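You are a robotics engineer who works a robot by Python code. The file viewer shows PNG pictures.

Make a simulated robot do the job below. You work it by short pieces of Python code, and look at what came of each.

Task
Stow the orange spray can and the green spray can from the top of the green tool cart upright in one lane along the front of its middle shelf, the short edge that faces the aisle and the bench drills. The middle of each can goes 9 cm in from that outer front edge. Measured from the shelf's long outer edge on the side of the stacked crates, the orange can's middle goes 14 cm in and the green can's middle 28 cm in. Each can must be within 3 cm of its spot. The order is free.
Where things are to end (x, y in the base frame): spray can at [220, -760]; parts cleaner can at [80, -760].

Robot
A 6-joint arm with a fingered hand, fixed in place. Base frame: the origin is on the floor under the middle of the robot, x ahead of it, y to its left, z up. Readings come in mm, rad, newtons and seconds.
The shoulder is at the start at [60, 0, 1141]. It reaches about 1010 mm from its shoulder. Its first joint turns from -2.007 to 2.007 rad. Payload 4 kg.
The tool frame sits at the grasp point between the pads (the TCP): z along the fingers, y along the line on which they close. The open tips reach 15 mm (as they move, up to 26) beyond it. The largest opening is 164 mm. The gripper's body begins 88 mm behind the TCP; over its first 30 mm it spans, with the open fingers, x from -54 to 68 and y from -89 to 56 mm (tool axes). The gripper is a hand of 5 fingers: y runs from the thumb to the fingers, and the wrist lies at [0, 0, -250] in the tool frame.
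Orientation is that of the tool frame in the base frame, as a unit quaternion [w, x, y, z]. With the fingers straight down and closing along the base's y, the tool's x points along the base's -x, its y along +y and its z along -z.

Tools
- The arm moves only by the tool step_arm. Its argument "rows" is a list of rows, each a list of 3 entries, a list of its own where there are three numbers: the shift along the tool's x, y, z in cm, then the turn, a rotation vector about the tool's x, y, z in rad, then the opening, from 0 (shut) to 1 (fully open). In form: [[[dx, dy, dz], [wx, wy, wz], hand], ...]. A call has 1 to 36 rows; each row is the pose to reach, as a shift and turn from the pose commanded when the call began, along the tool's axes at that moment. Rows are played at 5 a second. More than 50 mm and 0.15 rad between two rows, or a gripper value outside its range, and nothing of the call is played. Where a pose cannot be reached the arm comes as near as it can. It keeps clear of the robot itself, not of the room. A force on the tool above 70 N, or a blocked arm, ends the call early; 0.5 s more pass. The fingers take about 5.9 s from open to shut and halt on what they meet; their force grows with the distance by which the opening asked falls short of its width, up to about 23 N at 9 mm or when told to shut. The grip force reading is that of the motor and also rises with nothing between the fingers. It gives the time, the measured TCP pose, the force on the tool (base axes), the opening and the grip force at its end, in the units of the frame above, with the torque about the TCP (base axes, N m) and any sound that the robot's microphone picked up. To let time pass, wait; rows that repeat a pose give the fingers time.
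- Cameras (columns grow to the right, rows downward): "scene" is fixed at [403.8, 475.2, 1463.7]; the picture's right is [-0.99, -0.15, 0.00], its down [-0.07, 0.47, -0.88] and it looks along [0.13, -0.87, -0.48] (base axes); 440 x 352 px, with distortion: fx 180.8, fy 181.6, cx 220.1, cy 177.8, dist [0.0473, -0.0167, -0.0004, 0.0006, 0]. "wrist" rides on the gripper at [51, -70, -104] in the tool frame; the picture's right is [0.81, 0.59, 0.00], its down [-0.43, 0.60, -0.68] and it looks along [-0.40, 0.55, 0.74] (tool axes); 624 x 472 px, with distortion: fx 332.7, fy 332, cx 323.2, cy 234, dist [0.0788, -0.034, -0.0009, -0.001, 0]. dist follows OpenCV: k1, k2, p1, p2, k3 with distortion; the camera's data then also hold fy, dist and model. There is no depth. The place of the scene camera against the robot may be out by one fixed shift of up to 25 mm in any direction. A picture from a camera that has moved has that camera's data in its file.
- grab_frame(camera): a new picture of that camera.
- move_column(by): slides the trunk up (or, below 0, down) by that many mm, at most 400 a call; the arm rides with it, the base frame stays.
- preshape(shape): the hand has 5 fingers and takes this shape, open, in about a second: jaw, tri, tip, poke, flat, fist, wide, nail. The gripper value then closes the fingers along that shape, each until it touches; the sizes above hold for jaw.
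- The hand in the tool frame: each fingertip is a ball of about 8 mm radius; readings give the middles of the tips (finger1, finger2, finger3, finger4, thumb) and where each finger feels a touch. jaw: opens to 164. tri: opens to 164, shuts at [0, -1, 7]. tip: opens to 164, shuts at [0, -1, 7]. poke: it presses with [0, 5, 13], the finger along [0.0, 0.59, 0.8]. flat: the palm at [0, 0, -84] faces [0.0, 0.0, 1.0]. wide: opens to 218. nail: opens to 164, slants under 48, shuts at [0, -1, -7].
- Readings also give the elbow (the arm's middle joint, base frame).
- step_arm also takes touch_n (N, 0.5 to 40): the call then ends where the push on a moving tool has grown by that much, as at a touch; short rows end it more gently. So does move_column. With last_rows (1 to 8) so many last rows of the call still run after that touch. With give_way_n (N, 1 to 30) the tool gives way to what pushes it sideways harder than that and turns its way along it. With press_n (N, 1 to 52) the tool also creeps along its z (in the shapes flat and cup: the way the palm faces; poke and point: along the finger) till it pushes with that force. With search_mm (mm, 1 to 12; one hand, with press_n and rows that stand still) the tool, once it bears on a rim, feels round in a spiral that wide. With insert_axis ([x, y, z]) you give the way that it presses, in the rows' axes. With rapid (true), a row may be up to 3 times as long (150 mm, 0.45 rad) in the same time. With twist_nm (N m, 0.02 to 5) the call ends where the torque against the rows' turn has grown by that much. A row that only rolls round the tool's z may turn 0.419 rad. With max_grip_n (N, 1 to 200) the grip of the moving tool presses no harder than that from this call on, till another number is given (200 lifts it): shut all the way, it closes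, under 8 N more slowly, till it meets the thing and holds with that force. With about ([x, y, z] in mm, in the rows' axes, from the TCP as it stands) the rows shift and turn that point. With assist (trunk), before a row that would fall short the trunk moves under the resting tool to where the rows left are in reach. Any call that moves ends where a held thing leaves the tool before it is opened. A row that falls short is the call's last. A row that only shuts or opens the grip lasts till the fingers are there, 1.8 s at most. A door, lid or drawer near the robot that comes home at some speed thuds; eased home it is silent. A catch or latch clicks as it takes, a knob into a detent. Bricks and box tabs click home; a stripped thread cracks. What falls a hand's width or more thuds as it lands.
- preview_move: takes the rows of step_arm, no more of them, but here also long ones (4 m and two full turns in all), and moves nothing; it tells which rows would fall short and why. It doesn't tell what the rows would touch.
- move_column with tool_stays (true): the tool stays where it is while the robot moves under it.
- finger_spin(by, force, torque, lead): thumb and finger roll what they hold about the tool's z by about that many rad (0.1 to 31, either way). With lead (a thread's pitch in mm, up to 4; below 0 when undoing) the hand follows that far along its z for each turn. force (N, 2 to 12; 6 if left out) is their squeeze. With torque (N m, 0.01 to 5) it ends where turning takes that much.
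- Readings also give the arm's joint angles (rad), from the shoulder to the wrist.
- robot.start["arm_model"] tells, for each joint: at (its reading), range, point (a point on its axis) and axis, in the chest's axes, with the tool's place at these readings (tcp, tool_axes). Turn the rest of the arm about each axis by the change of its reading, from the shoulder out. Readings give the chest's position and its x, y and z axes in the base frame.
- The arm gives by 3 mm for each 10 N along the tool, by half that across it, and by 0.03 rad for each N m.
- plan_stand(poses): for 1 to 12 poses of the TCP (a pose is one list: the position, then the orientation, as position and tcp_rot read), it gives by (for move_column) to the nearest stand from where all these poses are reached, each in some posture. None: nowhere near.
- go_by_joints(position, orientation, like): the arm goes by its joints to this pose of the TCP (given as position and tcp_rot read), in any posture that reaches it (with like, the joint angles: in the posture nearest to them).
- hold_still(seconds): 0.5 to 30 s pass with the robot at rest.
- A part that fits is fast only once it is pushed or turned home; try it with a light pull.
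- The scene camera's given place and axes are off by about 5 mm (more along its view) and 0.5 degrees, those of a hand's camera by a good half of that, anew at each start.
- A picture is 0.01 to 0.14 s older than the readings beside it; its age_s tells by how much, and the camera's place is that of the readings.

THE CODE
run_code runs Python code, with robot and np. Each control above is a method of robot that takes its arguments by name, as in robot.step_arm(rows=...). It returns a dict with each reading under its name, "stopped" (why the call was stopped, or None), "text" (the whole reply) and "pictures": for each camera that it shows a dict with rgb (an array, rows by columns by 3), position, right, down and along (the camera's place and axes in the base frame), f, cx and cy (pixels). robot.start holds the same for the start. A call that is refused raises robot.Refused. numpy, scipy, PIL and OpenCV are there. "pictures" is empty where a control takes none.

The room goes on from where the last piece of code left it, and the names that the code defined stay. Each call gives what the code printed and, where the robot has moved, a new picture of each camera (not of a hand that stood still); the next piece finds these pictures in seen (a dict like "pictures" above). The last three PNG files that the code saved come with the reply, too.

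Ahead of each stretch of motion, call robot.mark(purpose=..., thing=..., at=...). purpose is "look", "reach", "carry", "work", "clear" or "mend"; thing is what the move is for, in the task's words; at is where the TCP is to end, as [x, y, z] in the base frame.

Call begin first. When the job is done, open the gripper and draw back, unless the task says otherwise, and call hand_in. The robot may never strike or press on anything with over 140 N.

Request:
begin()

```text
The code runs in /workdir/runs/start0.
t: 0.0
position: [-105.2, -573.2, 1156.2]
tcp_rot: [0.0, 0.0, 1.0, 0.0]
force: [-0.2, -0.4, -0.2]
ft_torque: [-0.03, -0.04, 0.02]
finger_gap: 164.0
gripper_force: 0.0
shape: jaw
fingertips: [[85.3, -28.2, 7.3], [52.4, 73.0, 6.7], [-53.1, 73.6, 7.9], [-85.0, -28.4, 7.0], [0.3, -89.5, 6.5]]
joint angles: [1.85, 0.452, 0.0, 1.299, 0.0, 1.393, 2.862]
elbow: [8.8, -180.3, 1442.8]
trunk travel left (down, up): [-669.0, 321.0]
chest position: [-1.6, -1.3, 1139.7]
chest axes: [[1.0, -0.0004, 0.0009], [0.0004, 1.0, 0.0012], [-0.0009, -0.0012, 1.0]]
at 0 s; pictures: scene, wrist
```

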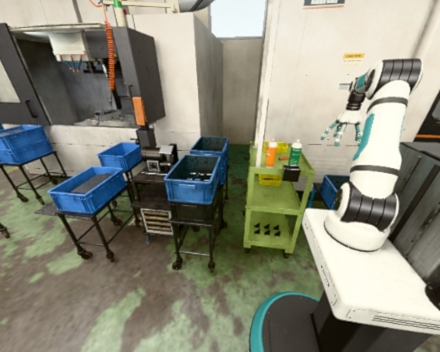

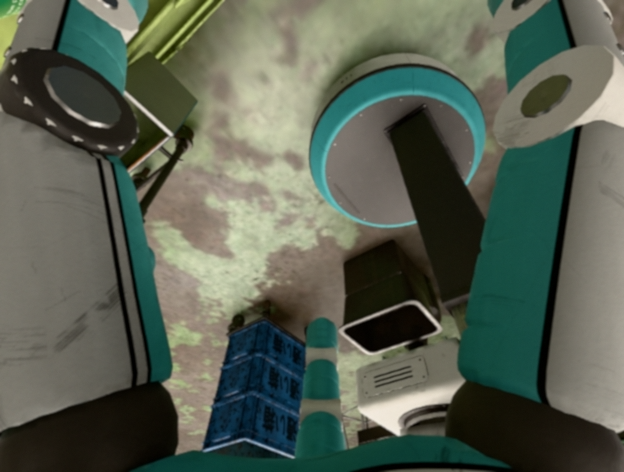

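```python
import numpy as np, cv2
from PIL import Image
s=robot.start
for k,v in s.items():
    if k!='pictures': print(k, ':', v)
for c,p in s['pictures'].items():
    print(c,{k:(v if k!='rgb' else v.shape) for k,v in p.items()})
im=s['pictures']['scene']['rgb']
Image.fromarray(im).resize((1320,1056),Image.LANCZOS).save('scene.png')
Image.fromarray(im[120:280,220:350]).resize((1040,1280),Image.BICUBIC).save('crop.png')
```

```text
stopped : None
text : t: 0.0
position: [-105.2, -573.2, 1156.2]
tcp_rot: [0.0, 0.0, 1.0, 0.0]
force: [-0.2, -0.4, -0.2]
ft_torque: [-0.03, -0.04, 0.02]
finger_gap: 164.0
gripper_force: 0.0
shape: jaw
fingertips: [[85.3, -28.2, 7.3], [52.4, 73.0, 6.7], [-53.1, 73.6, 7.9], [-85.0, -28.4, 7.0], [0.3, -89.5, 6.5]]
joint angles: [1.85, 0.452, 0.0, 1.299, 0.0, 1.393, 2.862]
elbow: [8.8, -180.3, 1442.8]
trunk travel left (down, up): [-669.0, 321.0]
chest position: [-1.6, -1.3, 1139.7]
chest axes: [[1.0, -0.0004, 0.0009], [0.0004, 1.0, 0.0012], [-0.0009, -0.0012, 1.0]]
t : 0.0
position : [-105.2, -573.2, 1156.2]
tcp_rot : [0.0, 0.0, 1.0, 0.0]
force : [-0.2, -0.4, -0.2]
ft_torque : [-0.03, -0.04, 0.02]
finger_gap : 164.0
gripper_force : 0.0
shape : jaw
fingertips : [[85.3, -28.2, 7.3], [52.4, 73.0, 6.7], [-53.1, 73.6, 7.9], [-85.0, -28.4, 7.0], [0.3, -89.5, 6.5]]
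joint angles : [1.85, 0.452, 0.0, 1.299, 0.0, 1.393, 2.862]
elbow : [8.8, -180.3, 1442.8]
trunk travel left (down, up) : [-669.0, 321.0]
chest position : [-1.6, -1.3, 1139.7]
chest axes : [[1.0, -0.0004, 0.0009], [0.0004, 1.0, 0.0012], [-0.0009, -0.0012, 1.0]]
arm_model : {'at': [1.85005, 0.45134, 0.0, 1.298, 0.0, 1.39207, 2.86269], 'range': [[-1.95477, 1.95477], [-0.31416, 2.70526], [0.0, 0.0], [0.03491, 2.56563], [-2.86234, 2.86234], [-1.41372, 1.41372], [-3.00197, 3.00197]], 'point': [[61.0, 1.2, -99.7], [61.0, 1.3, 0.3], [48.4, -42.9, 95.6], [9.3, -179.9, 301.0], [-27.7, -308.9, 316.5], [-102.3, -569.0, 268.0], [-102.4, -569.1, 198.0]], 'axis': [[-0.0009, -0.0012, -1.0], [0.9613, -0.2756, -0.0006], [0.0, 0.0, 0.0], [0.9613, -0.2756, -0.0006], [-0.2714, -0.9462, -0.1763], [0.9613, -0.2756, -0.0005], [-0.0009, -0.0012, -1.0]], 'slides': [False, False, False, False, False, False, False], 'tcp': [-102.5, -569.3, 18.0], 'tool_axes': [[-1.0, 0.0003, 0.0009], [0.0003, 1.0, -0.0012], [-0.0009, -0.0012, -1.0]]}
scene {'position': array([ 403.8,  475.2, 1463.7]), 'right': array([-0.9883, -0.1528,  0.    ]), 'down': array([-0.0731,  0.4727, -0.8782]), 'along': array([ 0.1342, -0.8679, -0.4783]), 'f': 180.8, 'cx': 220.1, 'cy': 177.8, 'fy': 181.6, 'dist': array([ 0.0473, -0.0167, -0.0004,  0.0006,  0.    ]), 'model': 'radial', 'age_s': 0.093, 'rgb': (352, 440, 3)}
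wrist {'position': array([-156.3, -642.1, 1260.9]), 'right': array([-0.8082,  0.589 , -0.0012]), 'down': array([0.4317, 0.5938, 0.679 ]), 'along': array([ 0.4006,  0.5482, -0.7341]), 'f': 332.7, 'cx': 323.2, 'cy': 234.0, 'fy': 332.0, 'dist': array([ 0.0788, -0.034 , -0.0009, -0.001 ,  0.    ]), 'model': 'radial', 'age_s': 0.029, 'rgb': (472, 624, 3)}
at 0 s; pictures: scene.png, crop.png
```

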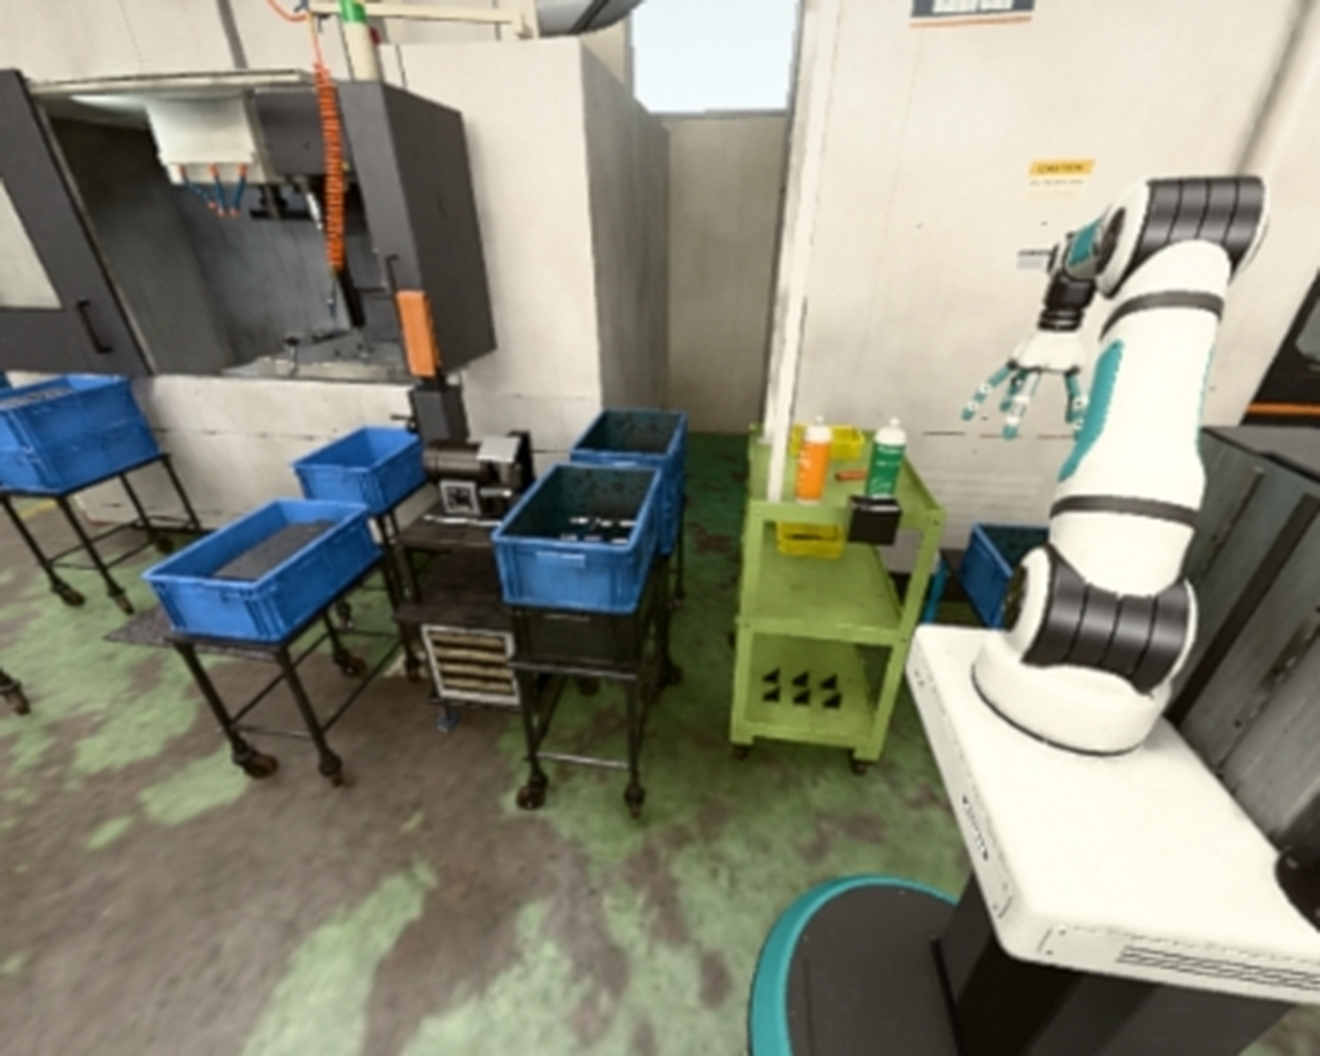

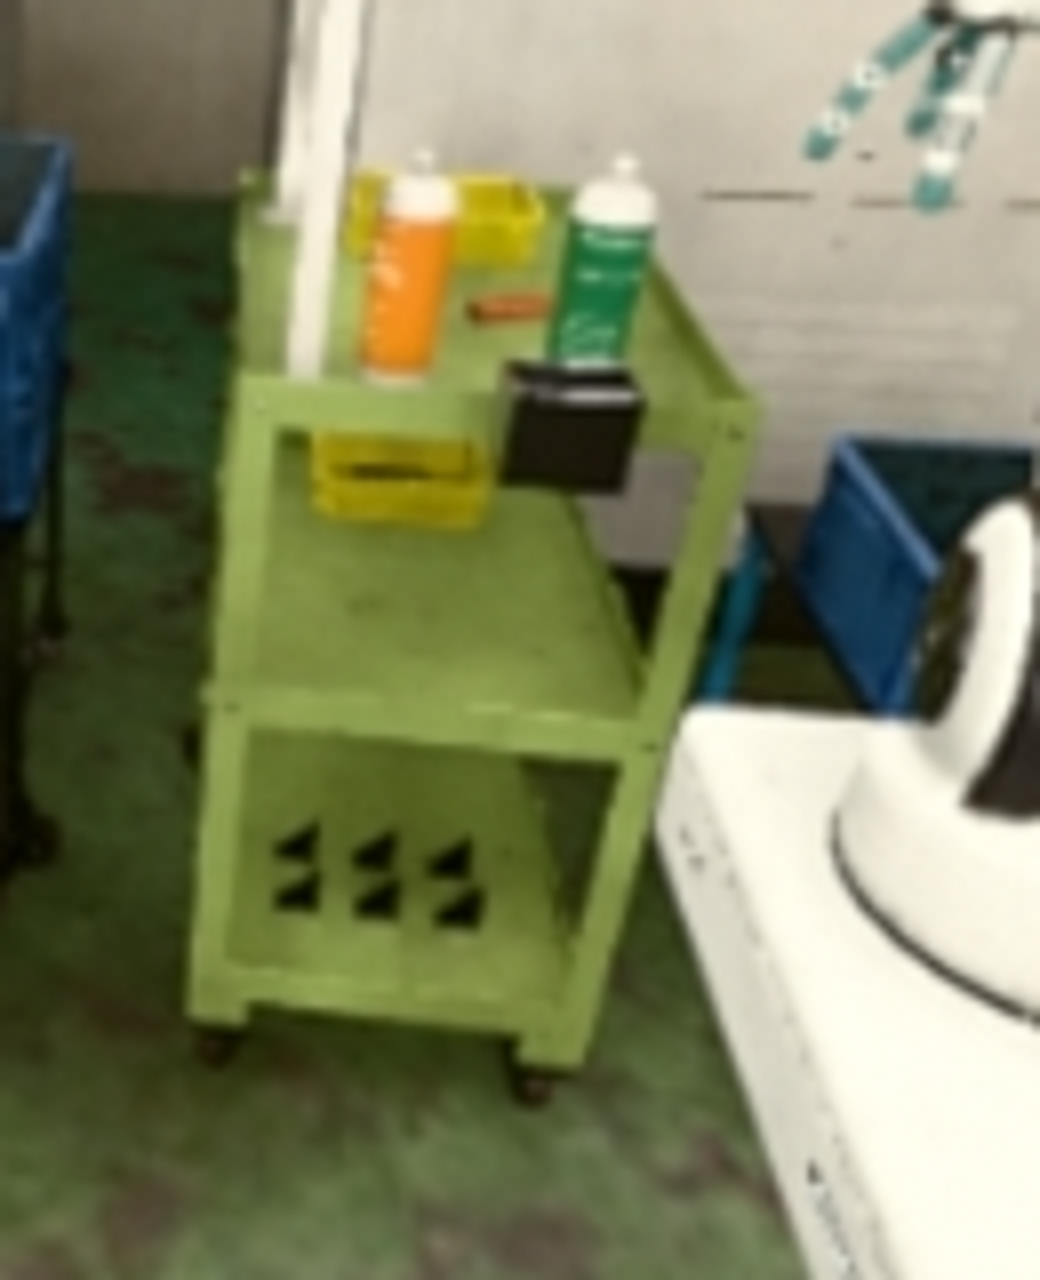

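```python
from scipy.spatial.transform import Rotation as Rot
def K(p): return np.array([[p['f'],0,p['cx']],[0,p['fy'],p['cy']],[0,0,1.]])
def RC(p): return np.array([p['right'],p['down'],p['along']]).T
def ray(p,u,v):
    n=cv2.undistortPoints(np.array([[[u,v]]],float),K(p),np.array(p['dist'],float))[0,0]
    d=RC(p)@np.array([n[0],n[1],1.]); return np.array(p['position'],float),d/np.linalg.norm(d)
def hit(p,u,v,ax,val):
    o,d=ray(p,u,v); return o+d*(val-o[ax])/d[ax]
def proj(p,X):
    X=np.atleast_2d(np.array(X,float)); c=(X-p['position'])@RC(p)
    return cv2.projectPoints(c,np.zeros(3),np.zeros(3),K(p),np.array(p['dist'],float))[0][:,0]
def avg(cam,n=8):
    ps=[robot.grab_frame(camera=cam)['pictures'][cam] for i in range(n)]
    p=dict(ps[-1]); p['rgb']=np.mean([q['rgb'].astype(float) for q in ps],0).round().astype(np.uint8); return p
def crop(p,x0,y0,x1,y1,sc,name,grid=10,pts=None):
    im=cv2.resize(p['rgb'][y0:y1,x0:x1],None,fx=sc,fy=sc,interpolation=cv2.INTER_CUBIC)
    im=np.ascontiguousarray(im)
    if grid:
        for x in range((x0//grid+1)*grid,x1,grid):
            X=int((x-x0+.5)*sc); cv2.line(im,(X,0),(X,8),(255,0,255),1); cv2.putText(im,str(x),(X-12,20),0,.4,(255,0,255),1)
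            for y in range((y0//grid+1)*grid,y1,grid): cv2.circle(im,(X,int((y-y0+.5)*sc)),1,(255,0,255),-1)
        for y in range((y0//grid+1)*grid,y1,grid):
            Y=int((y-y0+.5)*sc); cv2.line(im,(0,Y),(8,Y),(255,0,255),1); cv2.putText(im,str(y),(10,Y+4),0,.4,(255,0,255),1)
    if pts is not None:
        for u,v in proj(p,pts):
            if abs(u)<5000 and abs(v)<5000: cv2.circle(im,(int((u-x0+.5)*sc),int((v-y0+.5)*sc)),2,(255,0,0),-1)
    Image.fromarray(im).save(name)
S0=avg('scene',6)
crop(S0,240,130,325,200,14,'a.png',5)
crop(S0,235,190,320,265,14,'b.png',5)
np.set_printoptions(precision=1,suppress=True)
def c2(u,v): return 220+u/8-.5,120+v/8-.5
for n,(u,v) in dict(tl=(240,375),tr=(762,400),tlb=(275,432),trb=(712,452),ml=(208,690),mr=(672,722),mlb=(245,730),mrb=(620,765),bl=(190,1020),br=(580,1068),boxtl=(510,400),boxtr=(640,405),boxbl=(500,485),boxbr=(622,495)).items():
    print(n,hit(S0,*c2(u,v),1,-670))
for n,(u,v) in dict(wl=(212,1065),wr=(532,1105)).items(): print(n,hit(S0,*c2(u,v),2,0))
```

```text
tl [ 376.9 -670.   938.3]
tr [ -38.  -670.   944.8]
tlb [ 342.8 -670.   886.3]
trb [ -11.3 -670.   895.2]
ml [ 382.  -670.   603.9]
mr [ -37.3 -670.   618.5]
mlb [ 343.3 -670.   560.2]
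mrb [  -2.8 -670.   563.5]
bl [ 373.  -670.   153.2]
br [ -37.7 -670.   158.6]
boxtl [ 154.  -670.   930.9]
boxtr [  52.4 -670.   933.7]
boxbl [ 149.3 -670.   850.3]
boxbr [  49.9 -670.   849.1]
wl [ 340.9 -742.1    0. ]
wr [ -26.8 -747.3    0. ]
at 0 s; pictures: a.png, b.png
```

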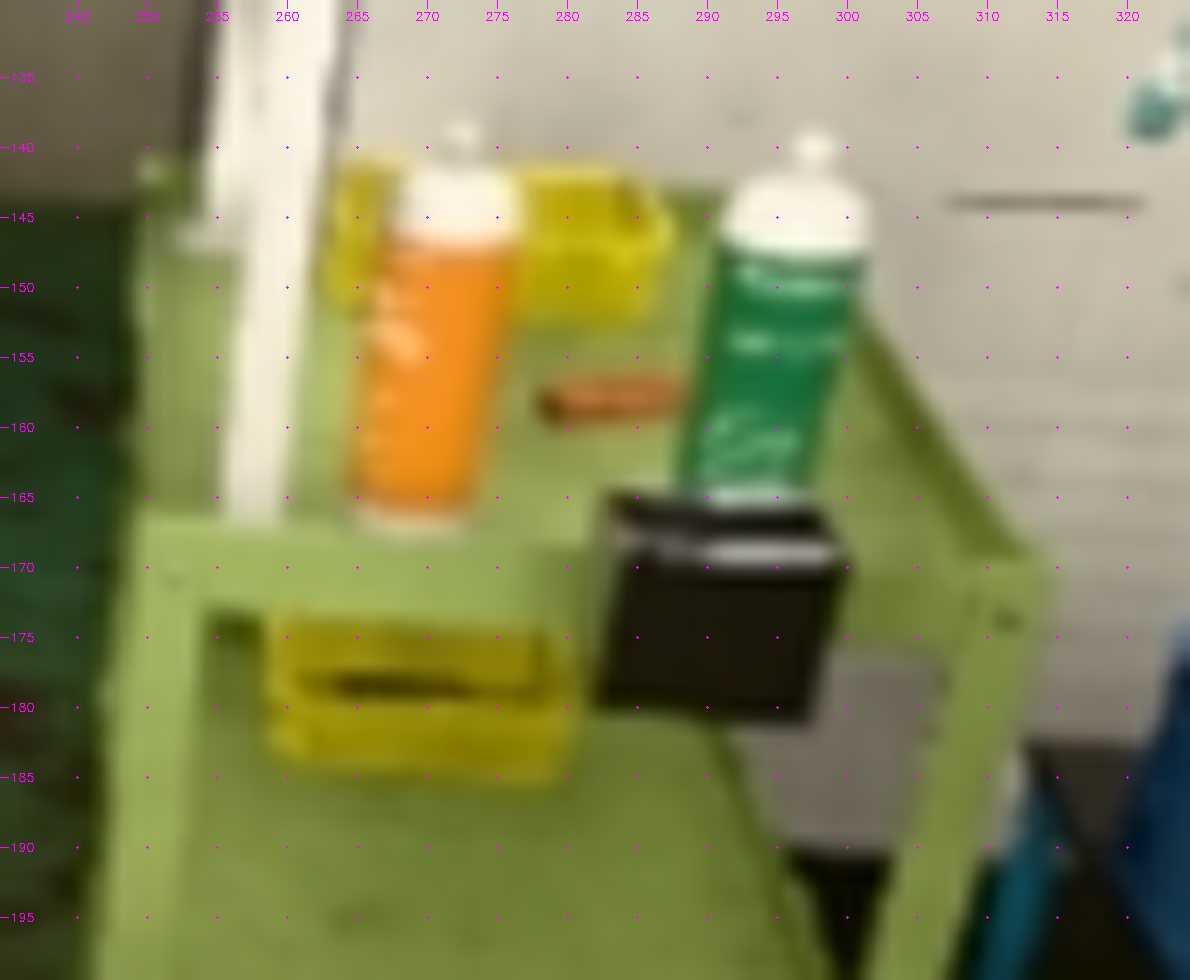

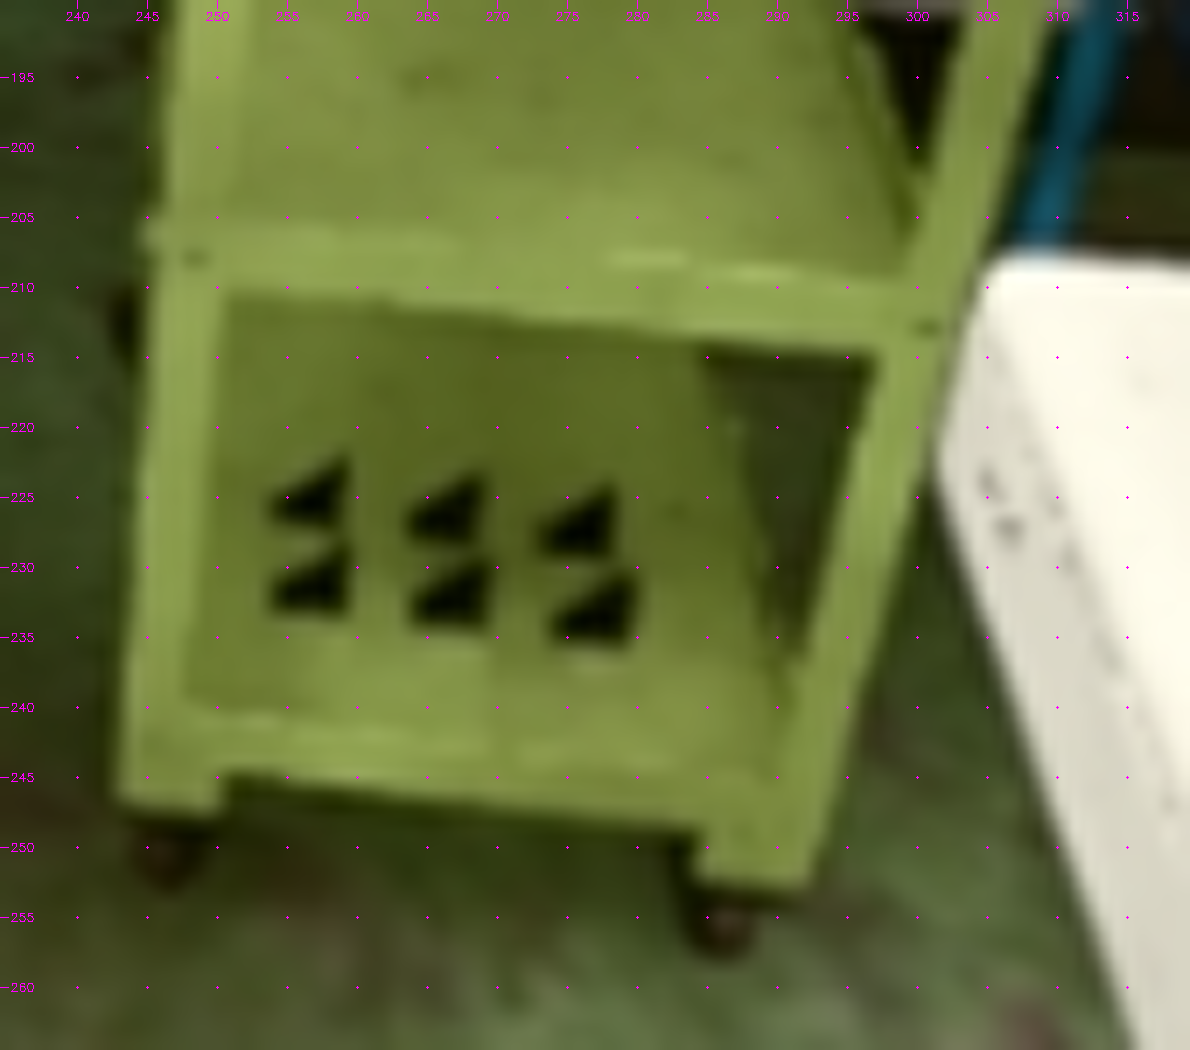

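```python
def q2R(q): return Rot.from_quat([q[1],q[2],q[3],q[0]]).as_matrix()
def R2q(R):
    q=Rot.from_matrix(R).as_quat(); return [float(q[3]),float(q[0]),float(q[1]),float(q[2])]
P0=np.array(s['position']);R0=q2R(s['tcp_rot'])
tips=P0+np.array(s['fingertips'])@R0.T
print(proj(S0,tips))
crop(S0,305,65,385,155,12,'a.png',5,pts=np.vstack([tips,P0+R0@[0,0,-88],P0+R0@[0,0,-135],P0+R0@[0,0,-250],P0+R0@[51,-70,-104]]))
for z in (890,905,920):
    print(z,hit(S0,269,167.5,2,z),hit(S0,292.5,166,2,z))
for y in (-760,-790,-820):
    print(y,'orange top',hit(S0,272.6,138,1,y),'L',hit(S0,266.8,148,1,y),'R',hit(S0,276.3,148,1,y))
    print(y,'green top',hit(S0,297.7,138.8,1,y),'L',hit(S0,290.7,148,1,y),'R',hit(S0,301.2,148,1,y))
W0=avg('wrist',4)
crop(W0,0,0,260,220,4,'b.png',20)
print(ray(W0,5,10))
```

```text
[[358.5 142.8]
 [361.5 148.7]
 [338.1 148. ]
 [324.4 141.6]
 [336.8 138.9]]
890 [ 232.6 -777.   890. ] [  58.7 -829.4  890. ]
905 [ 237.1 -744.3  905. ] [  67.7 -795.3  905. ]
920 [ 241.6 -711.6  920. ] [  76.7 -761.2  920. ]
-760 orange top [ 239.5 -760.  1114.3] L [ 268.4 -760.  1043.5] R [ 205.6 -760.  1046.5]
-760 green top [  81.1 -760.  1114.9] L [ 112.8 -760.  1051. ] R [  46.9 -760.  1054.1]
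-790 orange top [ 235.6 -790.  1105.8] L [ 265.1 -790.  1033.3] R [ 200.8 -790.  1036.4]
-790 green top [  73.3 -790.  1106.5] L [ 105.8 -790.  1040.9] R [  38.2 -790.  1044.1]
-820 orange top [ 231.6 -820.  1097.3] L [ 261.8 -820.  1023.1] R [ 196.  -820.  1026.3]
-820 green top [  65.4 -820.  1098. ] L [  98.7 -820.  1030.9] R [  29.5 -820.  1034.2]
(array([-156.3, -642.1, 1260.9]), array([ 0.6, -0.2, -0.8]))
at 0 s; pictures: a.png, b.png
```

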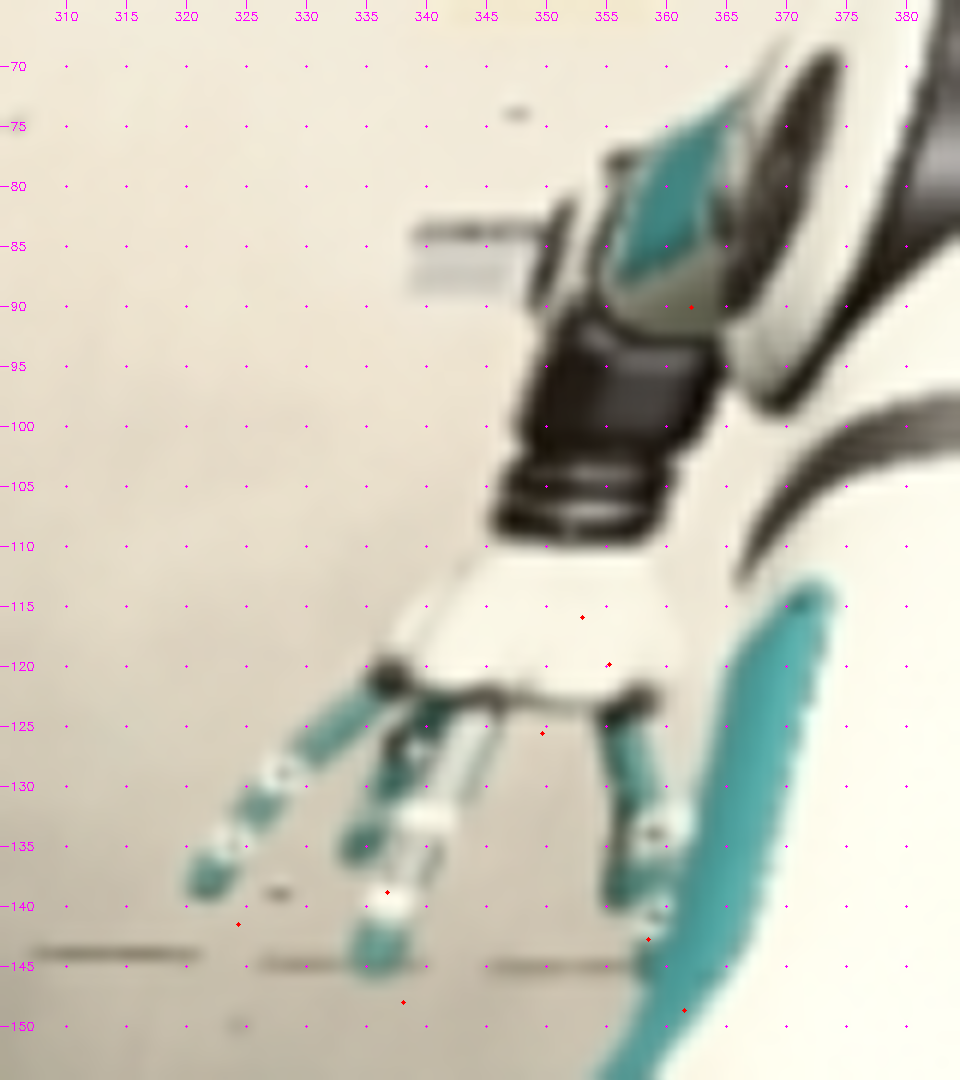

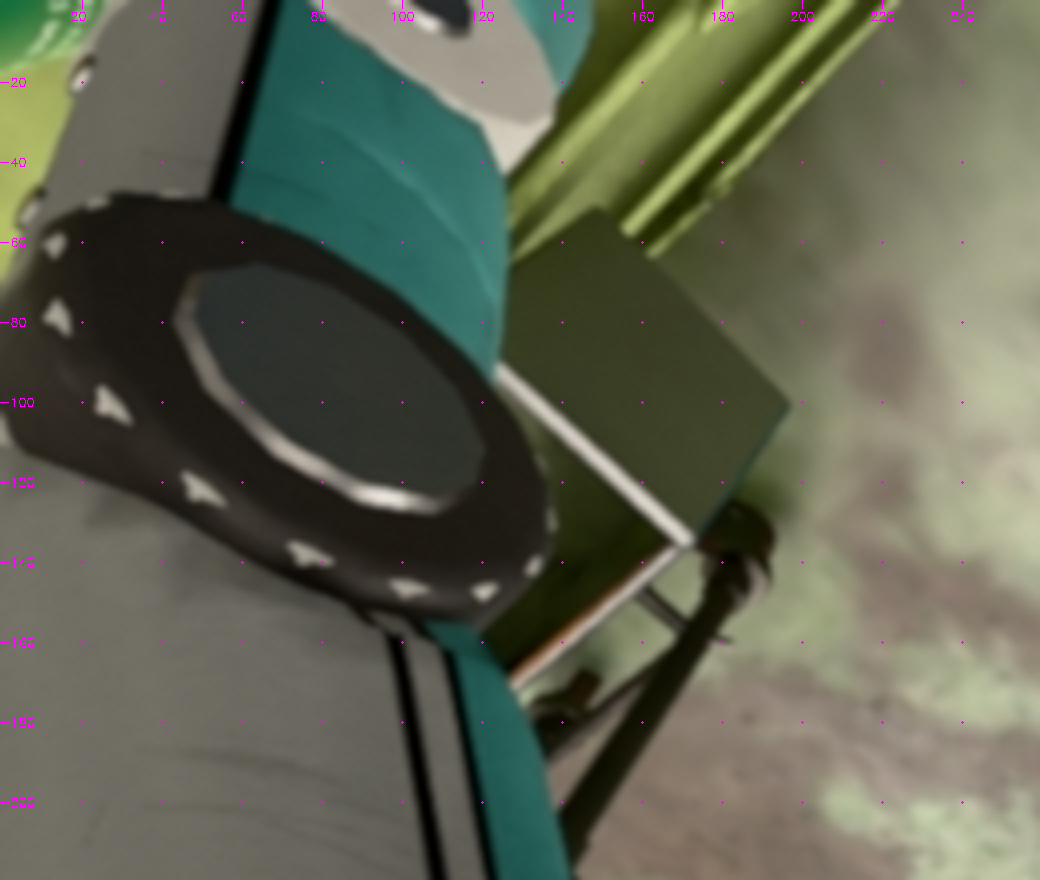

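```python
from scipy.optimize import least_squares
obs={0:(356.3,139.0),2:(335.8,144.0),3:(321.7,137.8),4:(334.1,135.2)}
def shifted(p,d):
    q=dict(p); q['position']=np.array(p['position'])+d; return q
def res(d):
    q=shifted(S0,d); r=[(proj(q,tips[i])[0]-obs[i])/0.3 for i in obs]
    return np.concatenate(r+[d/15])
dS=least_squares(res,np.zeros(3)).x; print(dS,res(dS))
S=shifted(S0,dS)
def tri(obs):
    A=np.zeros((3,3));b=np.zeros(3);rs=[]
    for p,u,v in obs:
        o,d=ray(p,u,v);M=np.eye(3)-np.outer(d,d);A+=M;b+=M@o;rs.append((o,M))
    X=np.linalg.solve(A,b);return X,[round(float(np.linalg.norm(M@(X-o))),1) for o,M in rs]
print('box top front right',tri([(S,300,169),(W0,172,135)]))
print('box bottom front right',tri([(S,297.3,181.3),(W0,197,101)]))
X=tri([(S,297.3,181.3),(W0,197,101)])[0]
print('box bottom back',hit(W0,149,51,0,X[0]),hit(W0,149,51,2,X[2]))
for n,(u,v) in dict(tl=(249.3,166),tr=(314.8,169.5),tlb=(254,173),trb=(308,176.2),ml=(246,205),mm=(288,208.6),mlb=(250.5,210.2),mrb=(297,214.8)).items():
    print(n,hit(S,u,v,1,-670))
for z in (865,880,895):
    print(z,hit(S,269,167.5,2,z),hit(S,292.5,166,2,z))
for y in (-760,-790,-820):
    print(y,'orange top',hit(S,272.6,138,1,y),'green top',hit(S,297.7,138.8,1,y))
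for x in (45,55,65): print('green edge',hit(W0,0,18,0,x),hit(W0,20,13,0,x))
```

```text
[-17.9   0.5 -20.3] [-0.4 -0.  -1.1 -0.1  0.6  0.1  1.2  0.2 -1.2  0.  -1.4]
box top front right (array([  53.6, -604.4,  951.7]), [0.5, 0.5])
box bottom front right (array([  53. , -603.4,  865.4]), [0.8, 0.8])
box bottom back [  53.  -665.8  865.3] [  53.  -665.8  865.4]
tl [ 360.6 -670.   920.5]
tr [ -56.4 -670.   924.3]
tlb [ 324.4 -670.   869.7]
trb [ -26.7 -670.   873. ]
ml [ 360.8 -670.   590.8]
mm [  52.  -670.   594.7]
mlb [ 323.  -670.   545.2]
mrb [ -20.3 -670.   545.9]
865 [ 213.3 -786.9  865. ] [  37.9 -839.7  865. ]
880 [ 217.8 -754.1  880. ] [  47.  -805.6  880. ]
895 [ 222.3 -721.4  895. ] [  56.  -771.5  895. ]
-760 orange top [ 221.6 -760.  1093.9] green top [  63.1 -760.  1094.5]
-790 orange top [ 217.6 -790.  1085.4] green top [  55.3 -790.  1086. ]
-820 orange top [ 213.6 -820.  1076.9] green top [  47.4 -820.  1077.6]
green edge [  45.  -725.4  997.3] [  45.  -724.6  978.2]
green edge [  55.  -729.6  984.2] [  55.  -728.7  964.2]
green edge [  65.  -733.7  971.1] [  65.  -732.8  950.1]
at 0 s; pictures: none, as the robot has not moved
```

```python
robot.mark(purpose="reach",thing="green spray can",at=[61,-780,1000])
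r=robot.preshape(shape='tri'); print(r['text'])
def ori(pitch,yaw):
    a,b=np.radians([pitch,yaw])
    f=np.array([np.sin(b),-np.cos(b),0]);u=np.array([0,0,1.])
    z=f*np.cos(a)-u*np.sin(a); x=f*np.sin(a)+u*np.cos(a)
    return np.array([x,np.cross(z,x),z]).T
poses=[[61,-640,1110]+R2q(ori(27,0)),[61,-782,1000]+R2q(ori(27,0)),[70,-540,1100]+R2q(ori(27,0)),[80,-540,740]+R2q(ori(27,0)),[80,-774,670]+R2q(ori(27,0)),[227,-782,1000]+R2q(ori(27,28)),[224,-774,670]+R2q(ori(27,14))]
print(robot.plan_stand(poses=poses)['text'])
```

```text
t: 0.9
position: [-105.2, -573.5, 1156.1]
tcp_rot: [0.0, 0.0, 1.0, 0.0]
force: [-0.2, 0.9, 0.1]
ft_torque: [0.02, 0.01, 0.01]
finger_gap: 164.0
gripper_force: 0.1
shape: tri
fingertips: [[111.0, -35.7, -9.4], [52.4, 73.0, 6.7], [-53.1, 73.6, 7.9], [-111.3, -35.7, -8.9], [0.3, -89.5, 6.5]]
joint angles: [1.85, 0.454, 0.0, 1.295, 0.0, 1.395, 2.862]
elbow: [8.8, -180.3, 1442.8]
trunk travel left (down, up): [-669.0, 321.0]
chest position: [-1.7, -1.3, 1139.7]
chest axes: [[1.0, 0.0, 0.0009], [0.0, 1.0, 0.0012], [-0.0009, -0.0012, 1.0]]
by: -100.0
at 1 s; pictures: scene, wrist
```

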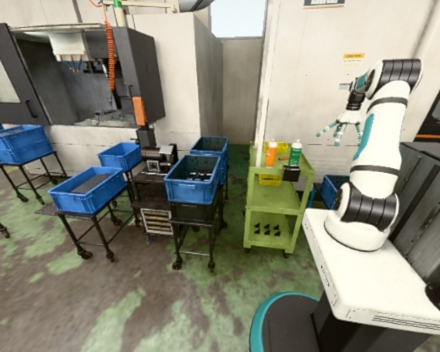

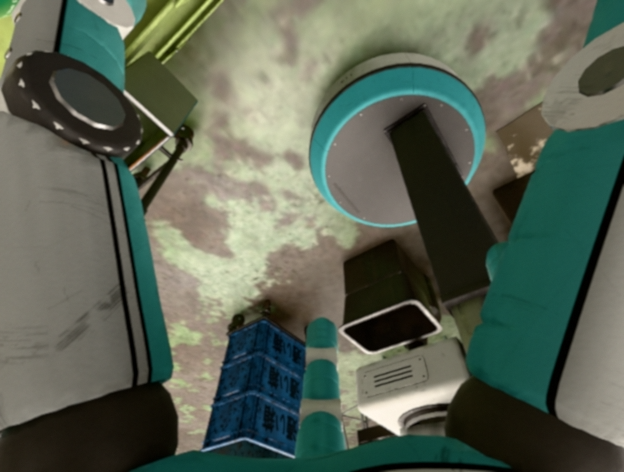

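```python
from scipy.interpolate import PchipInterpolator, CubicSpline
from scipy.spatial.transform import Slerp
AM=s['arm_model']; last=r
def fk(q,chest):
    R=np.eye(3);t=np.zeros(3);pts=[]
    for i in range(7):
        a=np.array(AM['axis'][i]);p=np.array(AM['point'][i]);pts.append(R@p+t+chest)
        if np.linalg.norm(a)<.5: continue
        Ri=Rot.from_rotvec(a/np.linalg.norm(a)*(q[i]-AM['at'][i])).as_matrix()
        t=t+R@(p-Ri@p);R=R@Ri
    return R@np.array(AM['tcp'])+t+chest,R@np.array(AM['tool_axes']).T,np.array(pts)
def ik(P,R,cz,q0):
    ch=np.array([-1.7,-1.3,cz]);idx=[0,1,3,4,5,6]
    def f(x):
        q=np.zeros(7);q[idx]=x;p,Rr,_=fk(q,ch)
        return np.r_[(p-P)/300,Rot.from_matrix(Rr@R.T).as_rotvec()]
    o=least_squares(f,np.array(q0)[idx],method='lm');q=np.zeros(7);q[idx]=o.x;return q,o.cost
np.set_printoptions(precision=2,suppress=True,linewidth=160)
for cz in (1140,1040,940,840,740):
    print('chest',cz)
    for P,yaw in [([40,-630,1110],0),([61,-782,1000],0),([70,-540,1100],0),([80,-540,730],0),([80,-774,670],0),([160,-650,1080],28),([227,-782,1000],28),([190,-550,1080],15),([190,-550,730],14),([224,-774,670],14)]:
        q,c=ik(np.array(P,float),ori(27,yaw),cz,[1.57,.7,0,1.6,0,-.4,1.3]);print('  ',P,q,round(c,5))
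```

```text
chest 1140
   [40, -630, 1110] [ 1.62  0.16  0.    2.2  -0.14 -0.32  1.68] 0.0
   [61, -782, 1000] [ 1.57  0.7   0.    1.7   0.01 -0.36  1.57] 0.0
   [70, -540, 1100] [ 1.54 -0.04  0.    2.47  0.08 -0.39  1.52] 0.0
   [80, -540, 730] [ 1.5   1.15  0.    2.14  0.06 -1.24  1.58] 0.0
   [80, -774, 670] [ 1.53  1.47  0.    1.27  0.05 -0.69  1.55] 0.0
   [160, -650, 1080] [ 1.58  0.32  0.    2.07 -1.02 -0.52  2.28] 0.0
   [227, -782, 1000] [ 1.46  0.77  0.    1.58 -0.92 -0.43  2.26] 0.0
   [190, -550, 1080] [ 1.36  0.07  0.    2.41 -0.1  -0.44  1.64] 0.0
   [190, -550, 730] [ 1.34  1.15  0.    2.08 -0.02 -1.18  1.57] 0.0
   [224, -774, 670] [ 1.37  1.49  0.    1.19 -0.07 -0.64  1.61] 0.0
chest 1040
   [40, -630, 1110] [ 1.62  0.    0.    2.1  -0.67 -0.07  2.21] 0.0
   [61, -782, 1000] [ 1.57  0.53  0.    1.68  0.01 -0.17  1.56] 0.0
   [70, -540, 1100] [ 1.54 -0.24  0.    2.37  0.35 -0.08  1.24] 0.0
   [80, -540, 730] [ 1.51  0.84  0.    2.33  0.06 -1.12  1.57] 0.0
   [80, -774, 670] [ 1.53  1.2   0.    1.5   0.05 -0.66  1.55] 0.0
   [160, -650, 1080] [ 1.58  0.16  0.    1.99 -1.45 -0.44  2.77] 0.0
   [227, -782, 1000] [ 1.46  0.61  0.    1.56 -1.31 -0.35  2.68] 0.0
   [190, -550, 1080] [ 1.36 -0.14  0.    2.32 -0.29 -0.15  1.84] 0.0
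   [190, -550, 730] [ 1.34  0.84  0.    2.26 -0.02 -1.06  1.57] 0.0
   [224, -774, 670] [ 1.37  1.23  0.    1.43 -0.07 -0.61  1.61] 0.0
chest 940
   [40, -630, 1110] [ 1.62 -0.09  0.    1.93  0.22  0.2   1.34] 0.0
   [61, -782, 1000] [ 1.57  0.41  0.    1.6  -0.05  0.04  1.63] 0.0
   [70, -540, 1100] [ 1.54 -0.34  0.    2.19 -0.15  0.2   1.73] 0.0
   [80, -540, 730] [ 1.51  0.49  0.    2.45  0.07 -0.9   1.56] 0.0
   [80, -774, 670] [ 1.53  0.96  0.    1.64  0.06 -0.56  1.54] 0.0
   [160, -650, 1080] [ 1.58  0.06  0.    1.85 -1.95 -0.48  3.32] 0.0
   [227, -782, 1000] [1.46 0.49 0.   1.47 1.28 0.35 0.13] 0.0
   [190, -550, 1080] [ 1.36 -0.25  0.    2.17  0.32  0.14  1.24] 0.0
   [190, -550, 730] [ 1.34  0.52  0.    2.38 -0.02 -0.86  1.58] 0.0
   [224, -774, 670] [ 1.37  0.99  0.    1.58 -0.09 -0.53  1.62] 0.0
chest 840
   [40, -630, 1110] [ 1.62 -0.1   0.    1.7   0.1   0.45  1.46] 0.0
   [61, -782, 1000] [ 1.57  0.35  0.    1.43 -0.01  0.26  1.58] 0.0
   [70, -540, 1100] [ 1.54 -0.36  0.    1.95 -0.07  0.45  1.65] 0.0
   [80, -540, 730] [ 1.51  0.16  0.    2.5   0.1  -0.61  1.52] 0.0
   [80, -774, 670] [ 1.53  0.74  0.    1.72  0.08 -0.42  1.51] 0.0
   [160, -650, 1080] [ 1.58  0.02  0.    1.64  3.98 -0.61 -2.56] 0.0
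   [227, -782, 1000] [1.46 0.44 0.   1.31 0.83 0.47 0.62] 0.0
   [190, -550, 1080] [ 1.36 -0.29  0.    1.95  0.12  0.39  1.44] 0.0
   [190, -550, 730] [ 1.34  0.21  0.    2.42 -0.03 -0.59  1.59] 0.0
   [224, -774, 670] [ 1.37  0.78  0.    1.65 -0.11 -0.39  1.66] 0.0
chest 740
   [40, -630, 1110] [ 1.62 -0.04  0.    1.39  0.07  0.7   1.5 ] 0.0
   [61, -782, 1000] [ 1.57  0.35  0.    1.18 -0.    0.51  1.58] 0.0
   [70, -540, 1100] [ 1.54 -0.3   0.    1.66 -0.04  0.69  1.62] 0.0
   [80, -540, 730] [ 1.51 -0.11  0.    2.45  0.2  -0.3   1.41] 0.0
   [80, -774, 670] [ 1.53  0.56  0.    1.72  0.14 -0.24  1.46] 0.0
   [160, -650, 1080] [1.58 0.06 0.   1.35 0.64 0.8  0.85] 0.0
   [227, -782, 1000] [1.46 0.45 0.   1.03 0.57 0.67 0.93] 0.0
   [190, -550, 1080] [ 1.36 -0.25  0.    1.67  0.07  0.63  1.49] 0.0
   [190, -550, 730] [ 1.35 -0.04  0.    2.38 -0.06 -0.29  1.62] 0.0
   [224, -774, 670] [ 1.37  0.6   0.    1.66 -0.2  -0.22  1.75] 0.0
at 1 s; pictures: none, as the robot has not moved
```

```python
cmdP=np.array(last['position'],float);cmdR=q2R(last['tcp_rot']);cmdG=1.0
def path(wps,v=35.,w=0.13,P=None,R=None,G=None,ramp=0.22):
    P=cmdP if P is None else P;R=cmdR if R is None else R;G=cmdG if G is None else G
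    Ps=np.array([P]+[x[0] for x in wps],float);Rs=Rot.from_matrix(np.array([R]+[x[1] for x in wps]));Gs=[G]+[x[2] for x in wps]
    d=[max(np.linalg.norm(Ps[i+1]-Ps[i])/v,(Rs[i].inv()*Rs[i+1]).magnitude()/w,.05) for i in range(len(wps))]
    t=np.r_[0,np.cumsum(d)];fp=PchipInterpolator(t,Ps);fr=Slerp(t,Rs)
    tt=np.linspace(0,t[-1],600);pp=fp(tt);rr=fr(tt)
    L=np.r_[0,np.cumsum(np.maximum(np.linalg.norm(np.diff(pp,axis=0),axis=1)/v,(rr[:-1].inv()*rr[1:]).magnitude()/w)+1e-9)]
    n=max(2,int(np.ceil(L[-1]/(1-ramp))));x=(np.arange(n)+.5)/n
    sp=np.minimum(1,np.minimum(x,1-x)/ramp);ss=np.cumsum(sp)/sp.sum()*L[-1]
    ts=np.clip(np.interp(ss,L,tt),0,t[-1])
    return [(fp(a),fr(a).as_matrix(),float(np.interp(a,t,Gs))) for a in ts]
def rows_of(pa):
    return [[(cmdR.T@(p-cmdP)/10).tolist(),Rot.from_matrix(cmdR.T@R).as_rotvec().tolist(),g] for p,R,g in pa]
def play(pa,**kw):
    global cmdP,cmdR,cmdG,last
    last=robot.step_arm(rows=rows_of(pa),**kw)
    if last['stopped']: cmdP=np.array(last['position'],float);cmdR=q2R(last['tcp_rot']);cmdG=pa[-1][2]
    else: cmdP,cmdR,cmdG=np.array(pa[-1][0],float),pa[-1][1],pa[-1][2]
    print(last['text']);print('cmd',cmdP,'rot err',Rot.from_matrix(q2R(last['tcp_rot'])@pa[-1][1].T).as_rotvec(degrees=True));return last
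def handpts(g):
    out=[]
    for i,a in enumerate(np.radians([-18,54,126,198,270])):
        e=np.array([np.cos(a),np.sin(a),0]);b=46*e+[0,0,-98]
        t=117*e+[0,0,-9] if i in(0,3) else (8+82*g)*e+[0,0,9]
        out+=[(b+(t-b)*k,10 if k<1 else 8,'f%d'%(i+1)) for k in np.linspace(0,1,10)]
    for a in np.linspace(0,6.28,16,endpoint=False):
        for z,rr in((-92,52),(-115,52),(-140,45),(-180,42),(-220,45),(-260,50)): out.append((np.array([rr*np.cos(a),rr*np.sin(a),z]),4,'body'))
    out.append((np.array([51,-70,-108.]),22,'cam'));return out
BOX={'top':([-56,-1300,871],[360,-667,880]),'toplip':([-56,-673,871],[360,-667,923]),'mid':([-56,-1300,545],[360,-667,550]),'midlip':([-56,-673,545],[360,-667,594]),
'postL':([323,-705,150],[361,-666,923]),'postR':([-57,-705,150],[-20,-666,923]),'box':([53,-667,865],[152,-603,952]),'pole':([290,-760,871],[322,-690,2000])}
CAN={'green':[61,-768,875],'orange':[220,-770,875]}
def clear(pa,held=None,skip=()):
    best={}
    for p,R,g in pa:
        hp=handpts(max(g,.45));X=p+np.array([h[0] for h in hp])@R.T;rad=np.array([h[1] for h in hp],float);nm=[h[2] for h in hp]
        if held is not None: X=np.vstack([X,p+held@R.T]);rad=np.r_[rad,np.zeros(len(held))];nm+=['can']*len(held)
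        D={k:np.linalg.norm(np.maximum(np.maximum(np.array(a)-X,X-np.array(b)),0),axis=1)-rad for k,(a,b) in BOX.items()}
        for k,c in CAN.items():
            rr=np.hypot(X[:,0]-c[0],X[:,1]-c[1]);z=X[:,2]-c[2]
            D[k]=np.min([np.hypot(np.maximum(rr-a,0),np.maximum(np.maximum(z-h,-z),0)) for a,h in((33,180),(22,196),(9,217))],0)-rad
        for k,d in D.items():
            i=d.argmin()
            if k not in skip and d[i]<best.get(k,(80,))[0]: best[k]=(round(float(d[i]),1),nm[i],np.round(p).tolist())
    return best
Rg=ori(27,0)
pa=path([([56,-640,1100],Rg,0.85)]);print(len(pa),clear(pa))
print(robot.preview_move(rows=rows_of(pa))['text'])
chk=[pa[len(pa)//2],pa[-1]]+[(np.array(P,float),ori(27,y),.8) for P,y in [([61,-782,1000],0),([70,-540,1100],0),([80,-540,730],0),([80,-774,665],0),([120,-540,730],0),([120,-540,1050],10),([160,-650,1080],28),([227,-782,1000],28),([190,-550,1080],15),([190,-550,730],14),([224,-774,665],14)]]
print(robot.preview_move(rows=rows_of(chk))['text'])
```

```text
19 {'box': (49.2, 'f4', [56.0, -640.0, 1100.0])}
would fall short: row 14, 15, 16, 17, 18, 19 (row 14: joint 6 at its end (1 is at the shoulder); short by 7.0 mm and 0.07 rad; another posture of the arm reaches the last pose; with assist the robot looks for a place from which the rows are in reach)
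fingertips at the last pose, as now bent (base frame): [[94.0, -680.0, 1204.0], [-15.0, -668.0, 1145.0], [-15.0, -619.0, 1051.0], [94.0, -579.0, 1007.0], [148.0, -643.0, 1098.0]]
would fall short: row 2, 3, 4, 5, 6, 7, 8 (row 2: joint 6 at its end (1 is at the shoulder); short by 44.0 mm and 0.419 rad; another posture of the arm reaches the last pose; with assist the robot looks for a place from which the rows are in reach)
fingertips at the last pose, as now bent (base frame): [[271.0, -804.0, 769.0], [162.0, -818.0, 711.0], [150.0, -772.0, 616.0], [246.0, -706.0, 572.0], [314.0, -756.0, 663.0]]
at 1 s; pictures: scene, wrist
```

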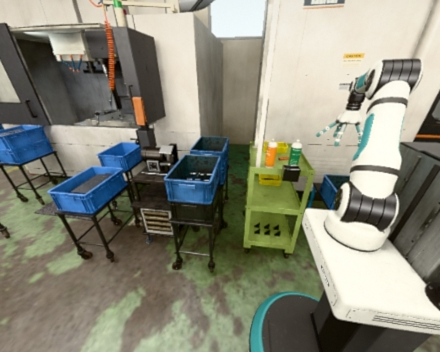

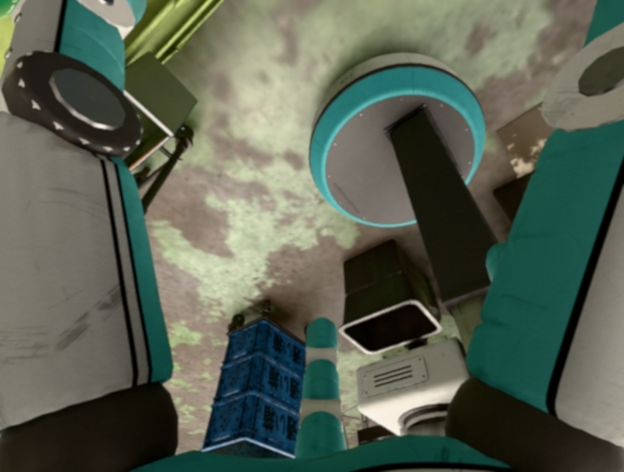

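```python
Pg=np.array([56,-640,1100.]);q0=np.array(last['joint angles']);q1,_=ik(Pg,Rg,1140,[1.57,.2,0,2.2,0,-.4,1.57]);print(q1)
pj=[fk(q0+(q1-q0)*k,np.array(last['chest position']))[:2]+(1.,) for k in np.linspace(0,1,15)]
print(np.array([p[0] for p in pj])[::2]);cl=clear(pj);print(cl)
if min([v[0] for v in cl.values()]+[80])>30:
    robot.mark(purpose="reach",thing="green spray can",at=Pg.tolist())
    last=robot.go_by_joints(position=Pg.tolist(),orientation=R2q(Rg),like=q1.tolist());print(last['text'])
    cmdP,cmdR=Pg,Rg
```

```text
[ 1.58  0.2   0.    2.17 -0.02 -0.33  1.59]
[[-104.22 -570.76 1157.34]
 [ -88.41 -599.53 1130.8 ]
 [ -69.52 -623.62 1110.53]
 [ -47.79 -641.97 1096.56]
 [ -23.67 -653.59 1088.8 ]
 [   2.23 -657.6  1087.01]
 [  29.1  -653.25 1090.81]
 [  56.   -640.   1099.7 ]]
{'green': (47.9, 'f5', [-24.0, -654.0, 1089.0]), 'box': (48.9, 'f4', [56.0, -640.0, 1100.0])}
t: 4.4
position: [57.1, -642.4, 1098.7]
tcp_rot: [0.369, 0.603, -0.602, 0.371]
force: [-0.9, -0.3, 0.0]
ft_torque: [0.0, -0.03, 0.01]
finger_gap: 163.9
gripper_force: 0.1
shape: tri
fingertips: [[113.1, -36.4, -11.1], [52.4, 73.0, 6.7], [-53.1, 73.6, 7.9], [-113.1, -36.3, -11.2], [0.3, -89.5, 6.5]]
joint angles: [1.58, 0.204, 0.0, 2.173, -0.031, -0.335, 1.595]
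elbow: [57.1, -107.3, 1479.5]
trunk travel left (down, up): [-669.0, 321.0]
chest position: [-0.6, -1.4, 1140.3]
chest axes: [[1.0, 0.0, 0.0004], [0.0, 1.0, 0.0007], [-0.0004, -0.0007, 1.0]]
at 4 s; pictures: scene, wrist
```

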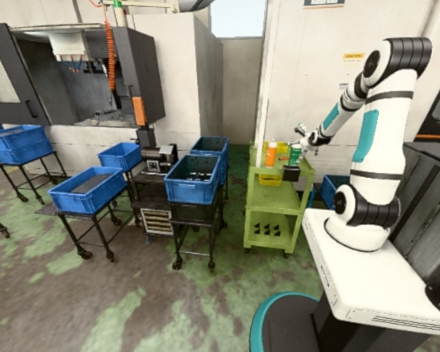

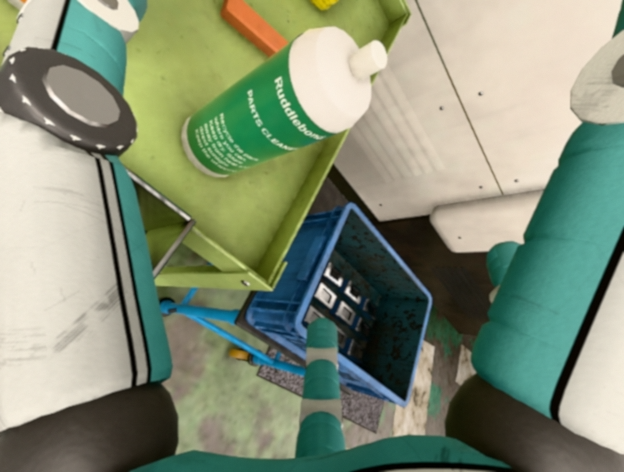

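```python
W1=avg('wrist',4);S1=shifted(avg('scene',4),dS)
crop(W1,165,10,405,200,5,'a.png',10)
crop(W1,110,150,330,320,5,'b.png',10)
print(W1['position'])
print('nozzle',tri([(S,297.6,139.3),(W1,376,55)]))
print('box corner',tri([(S,298,165.5),(W1,193,221)]))
print('cart corner',tri([(S,314.5,169.5),(W1,272,289)]))
```

```text
[ 125.8 -571.5 1191.1]
nozzle (array([  69.15, -738.14, 1097.35]), [0.4, 0.4])
box corner (array([  51.87, -662.79,  948.58]), [0.2, 0.2])
cart corner (array([ -53.19, -664.6 ,  926.99]), [0.8, 0.8])
at 4 s; pictures: a.png, b.png
```

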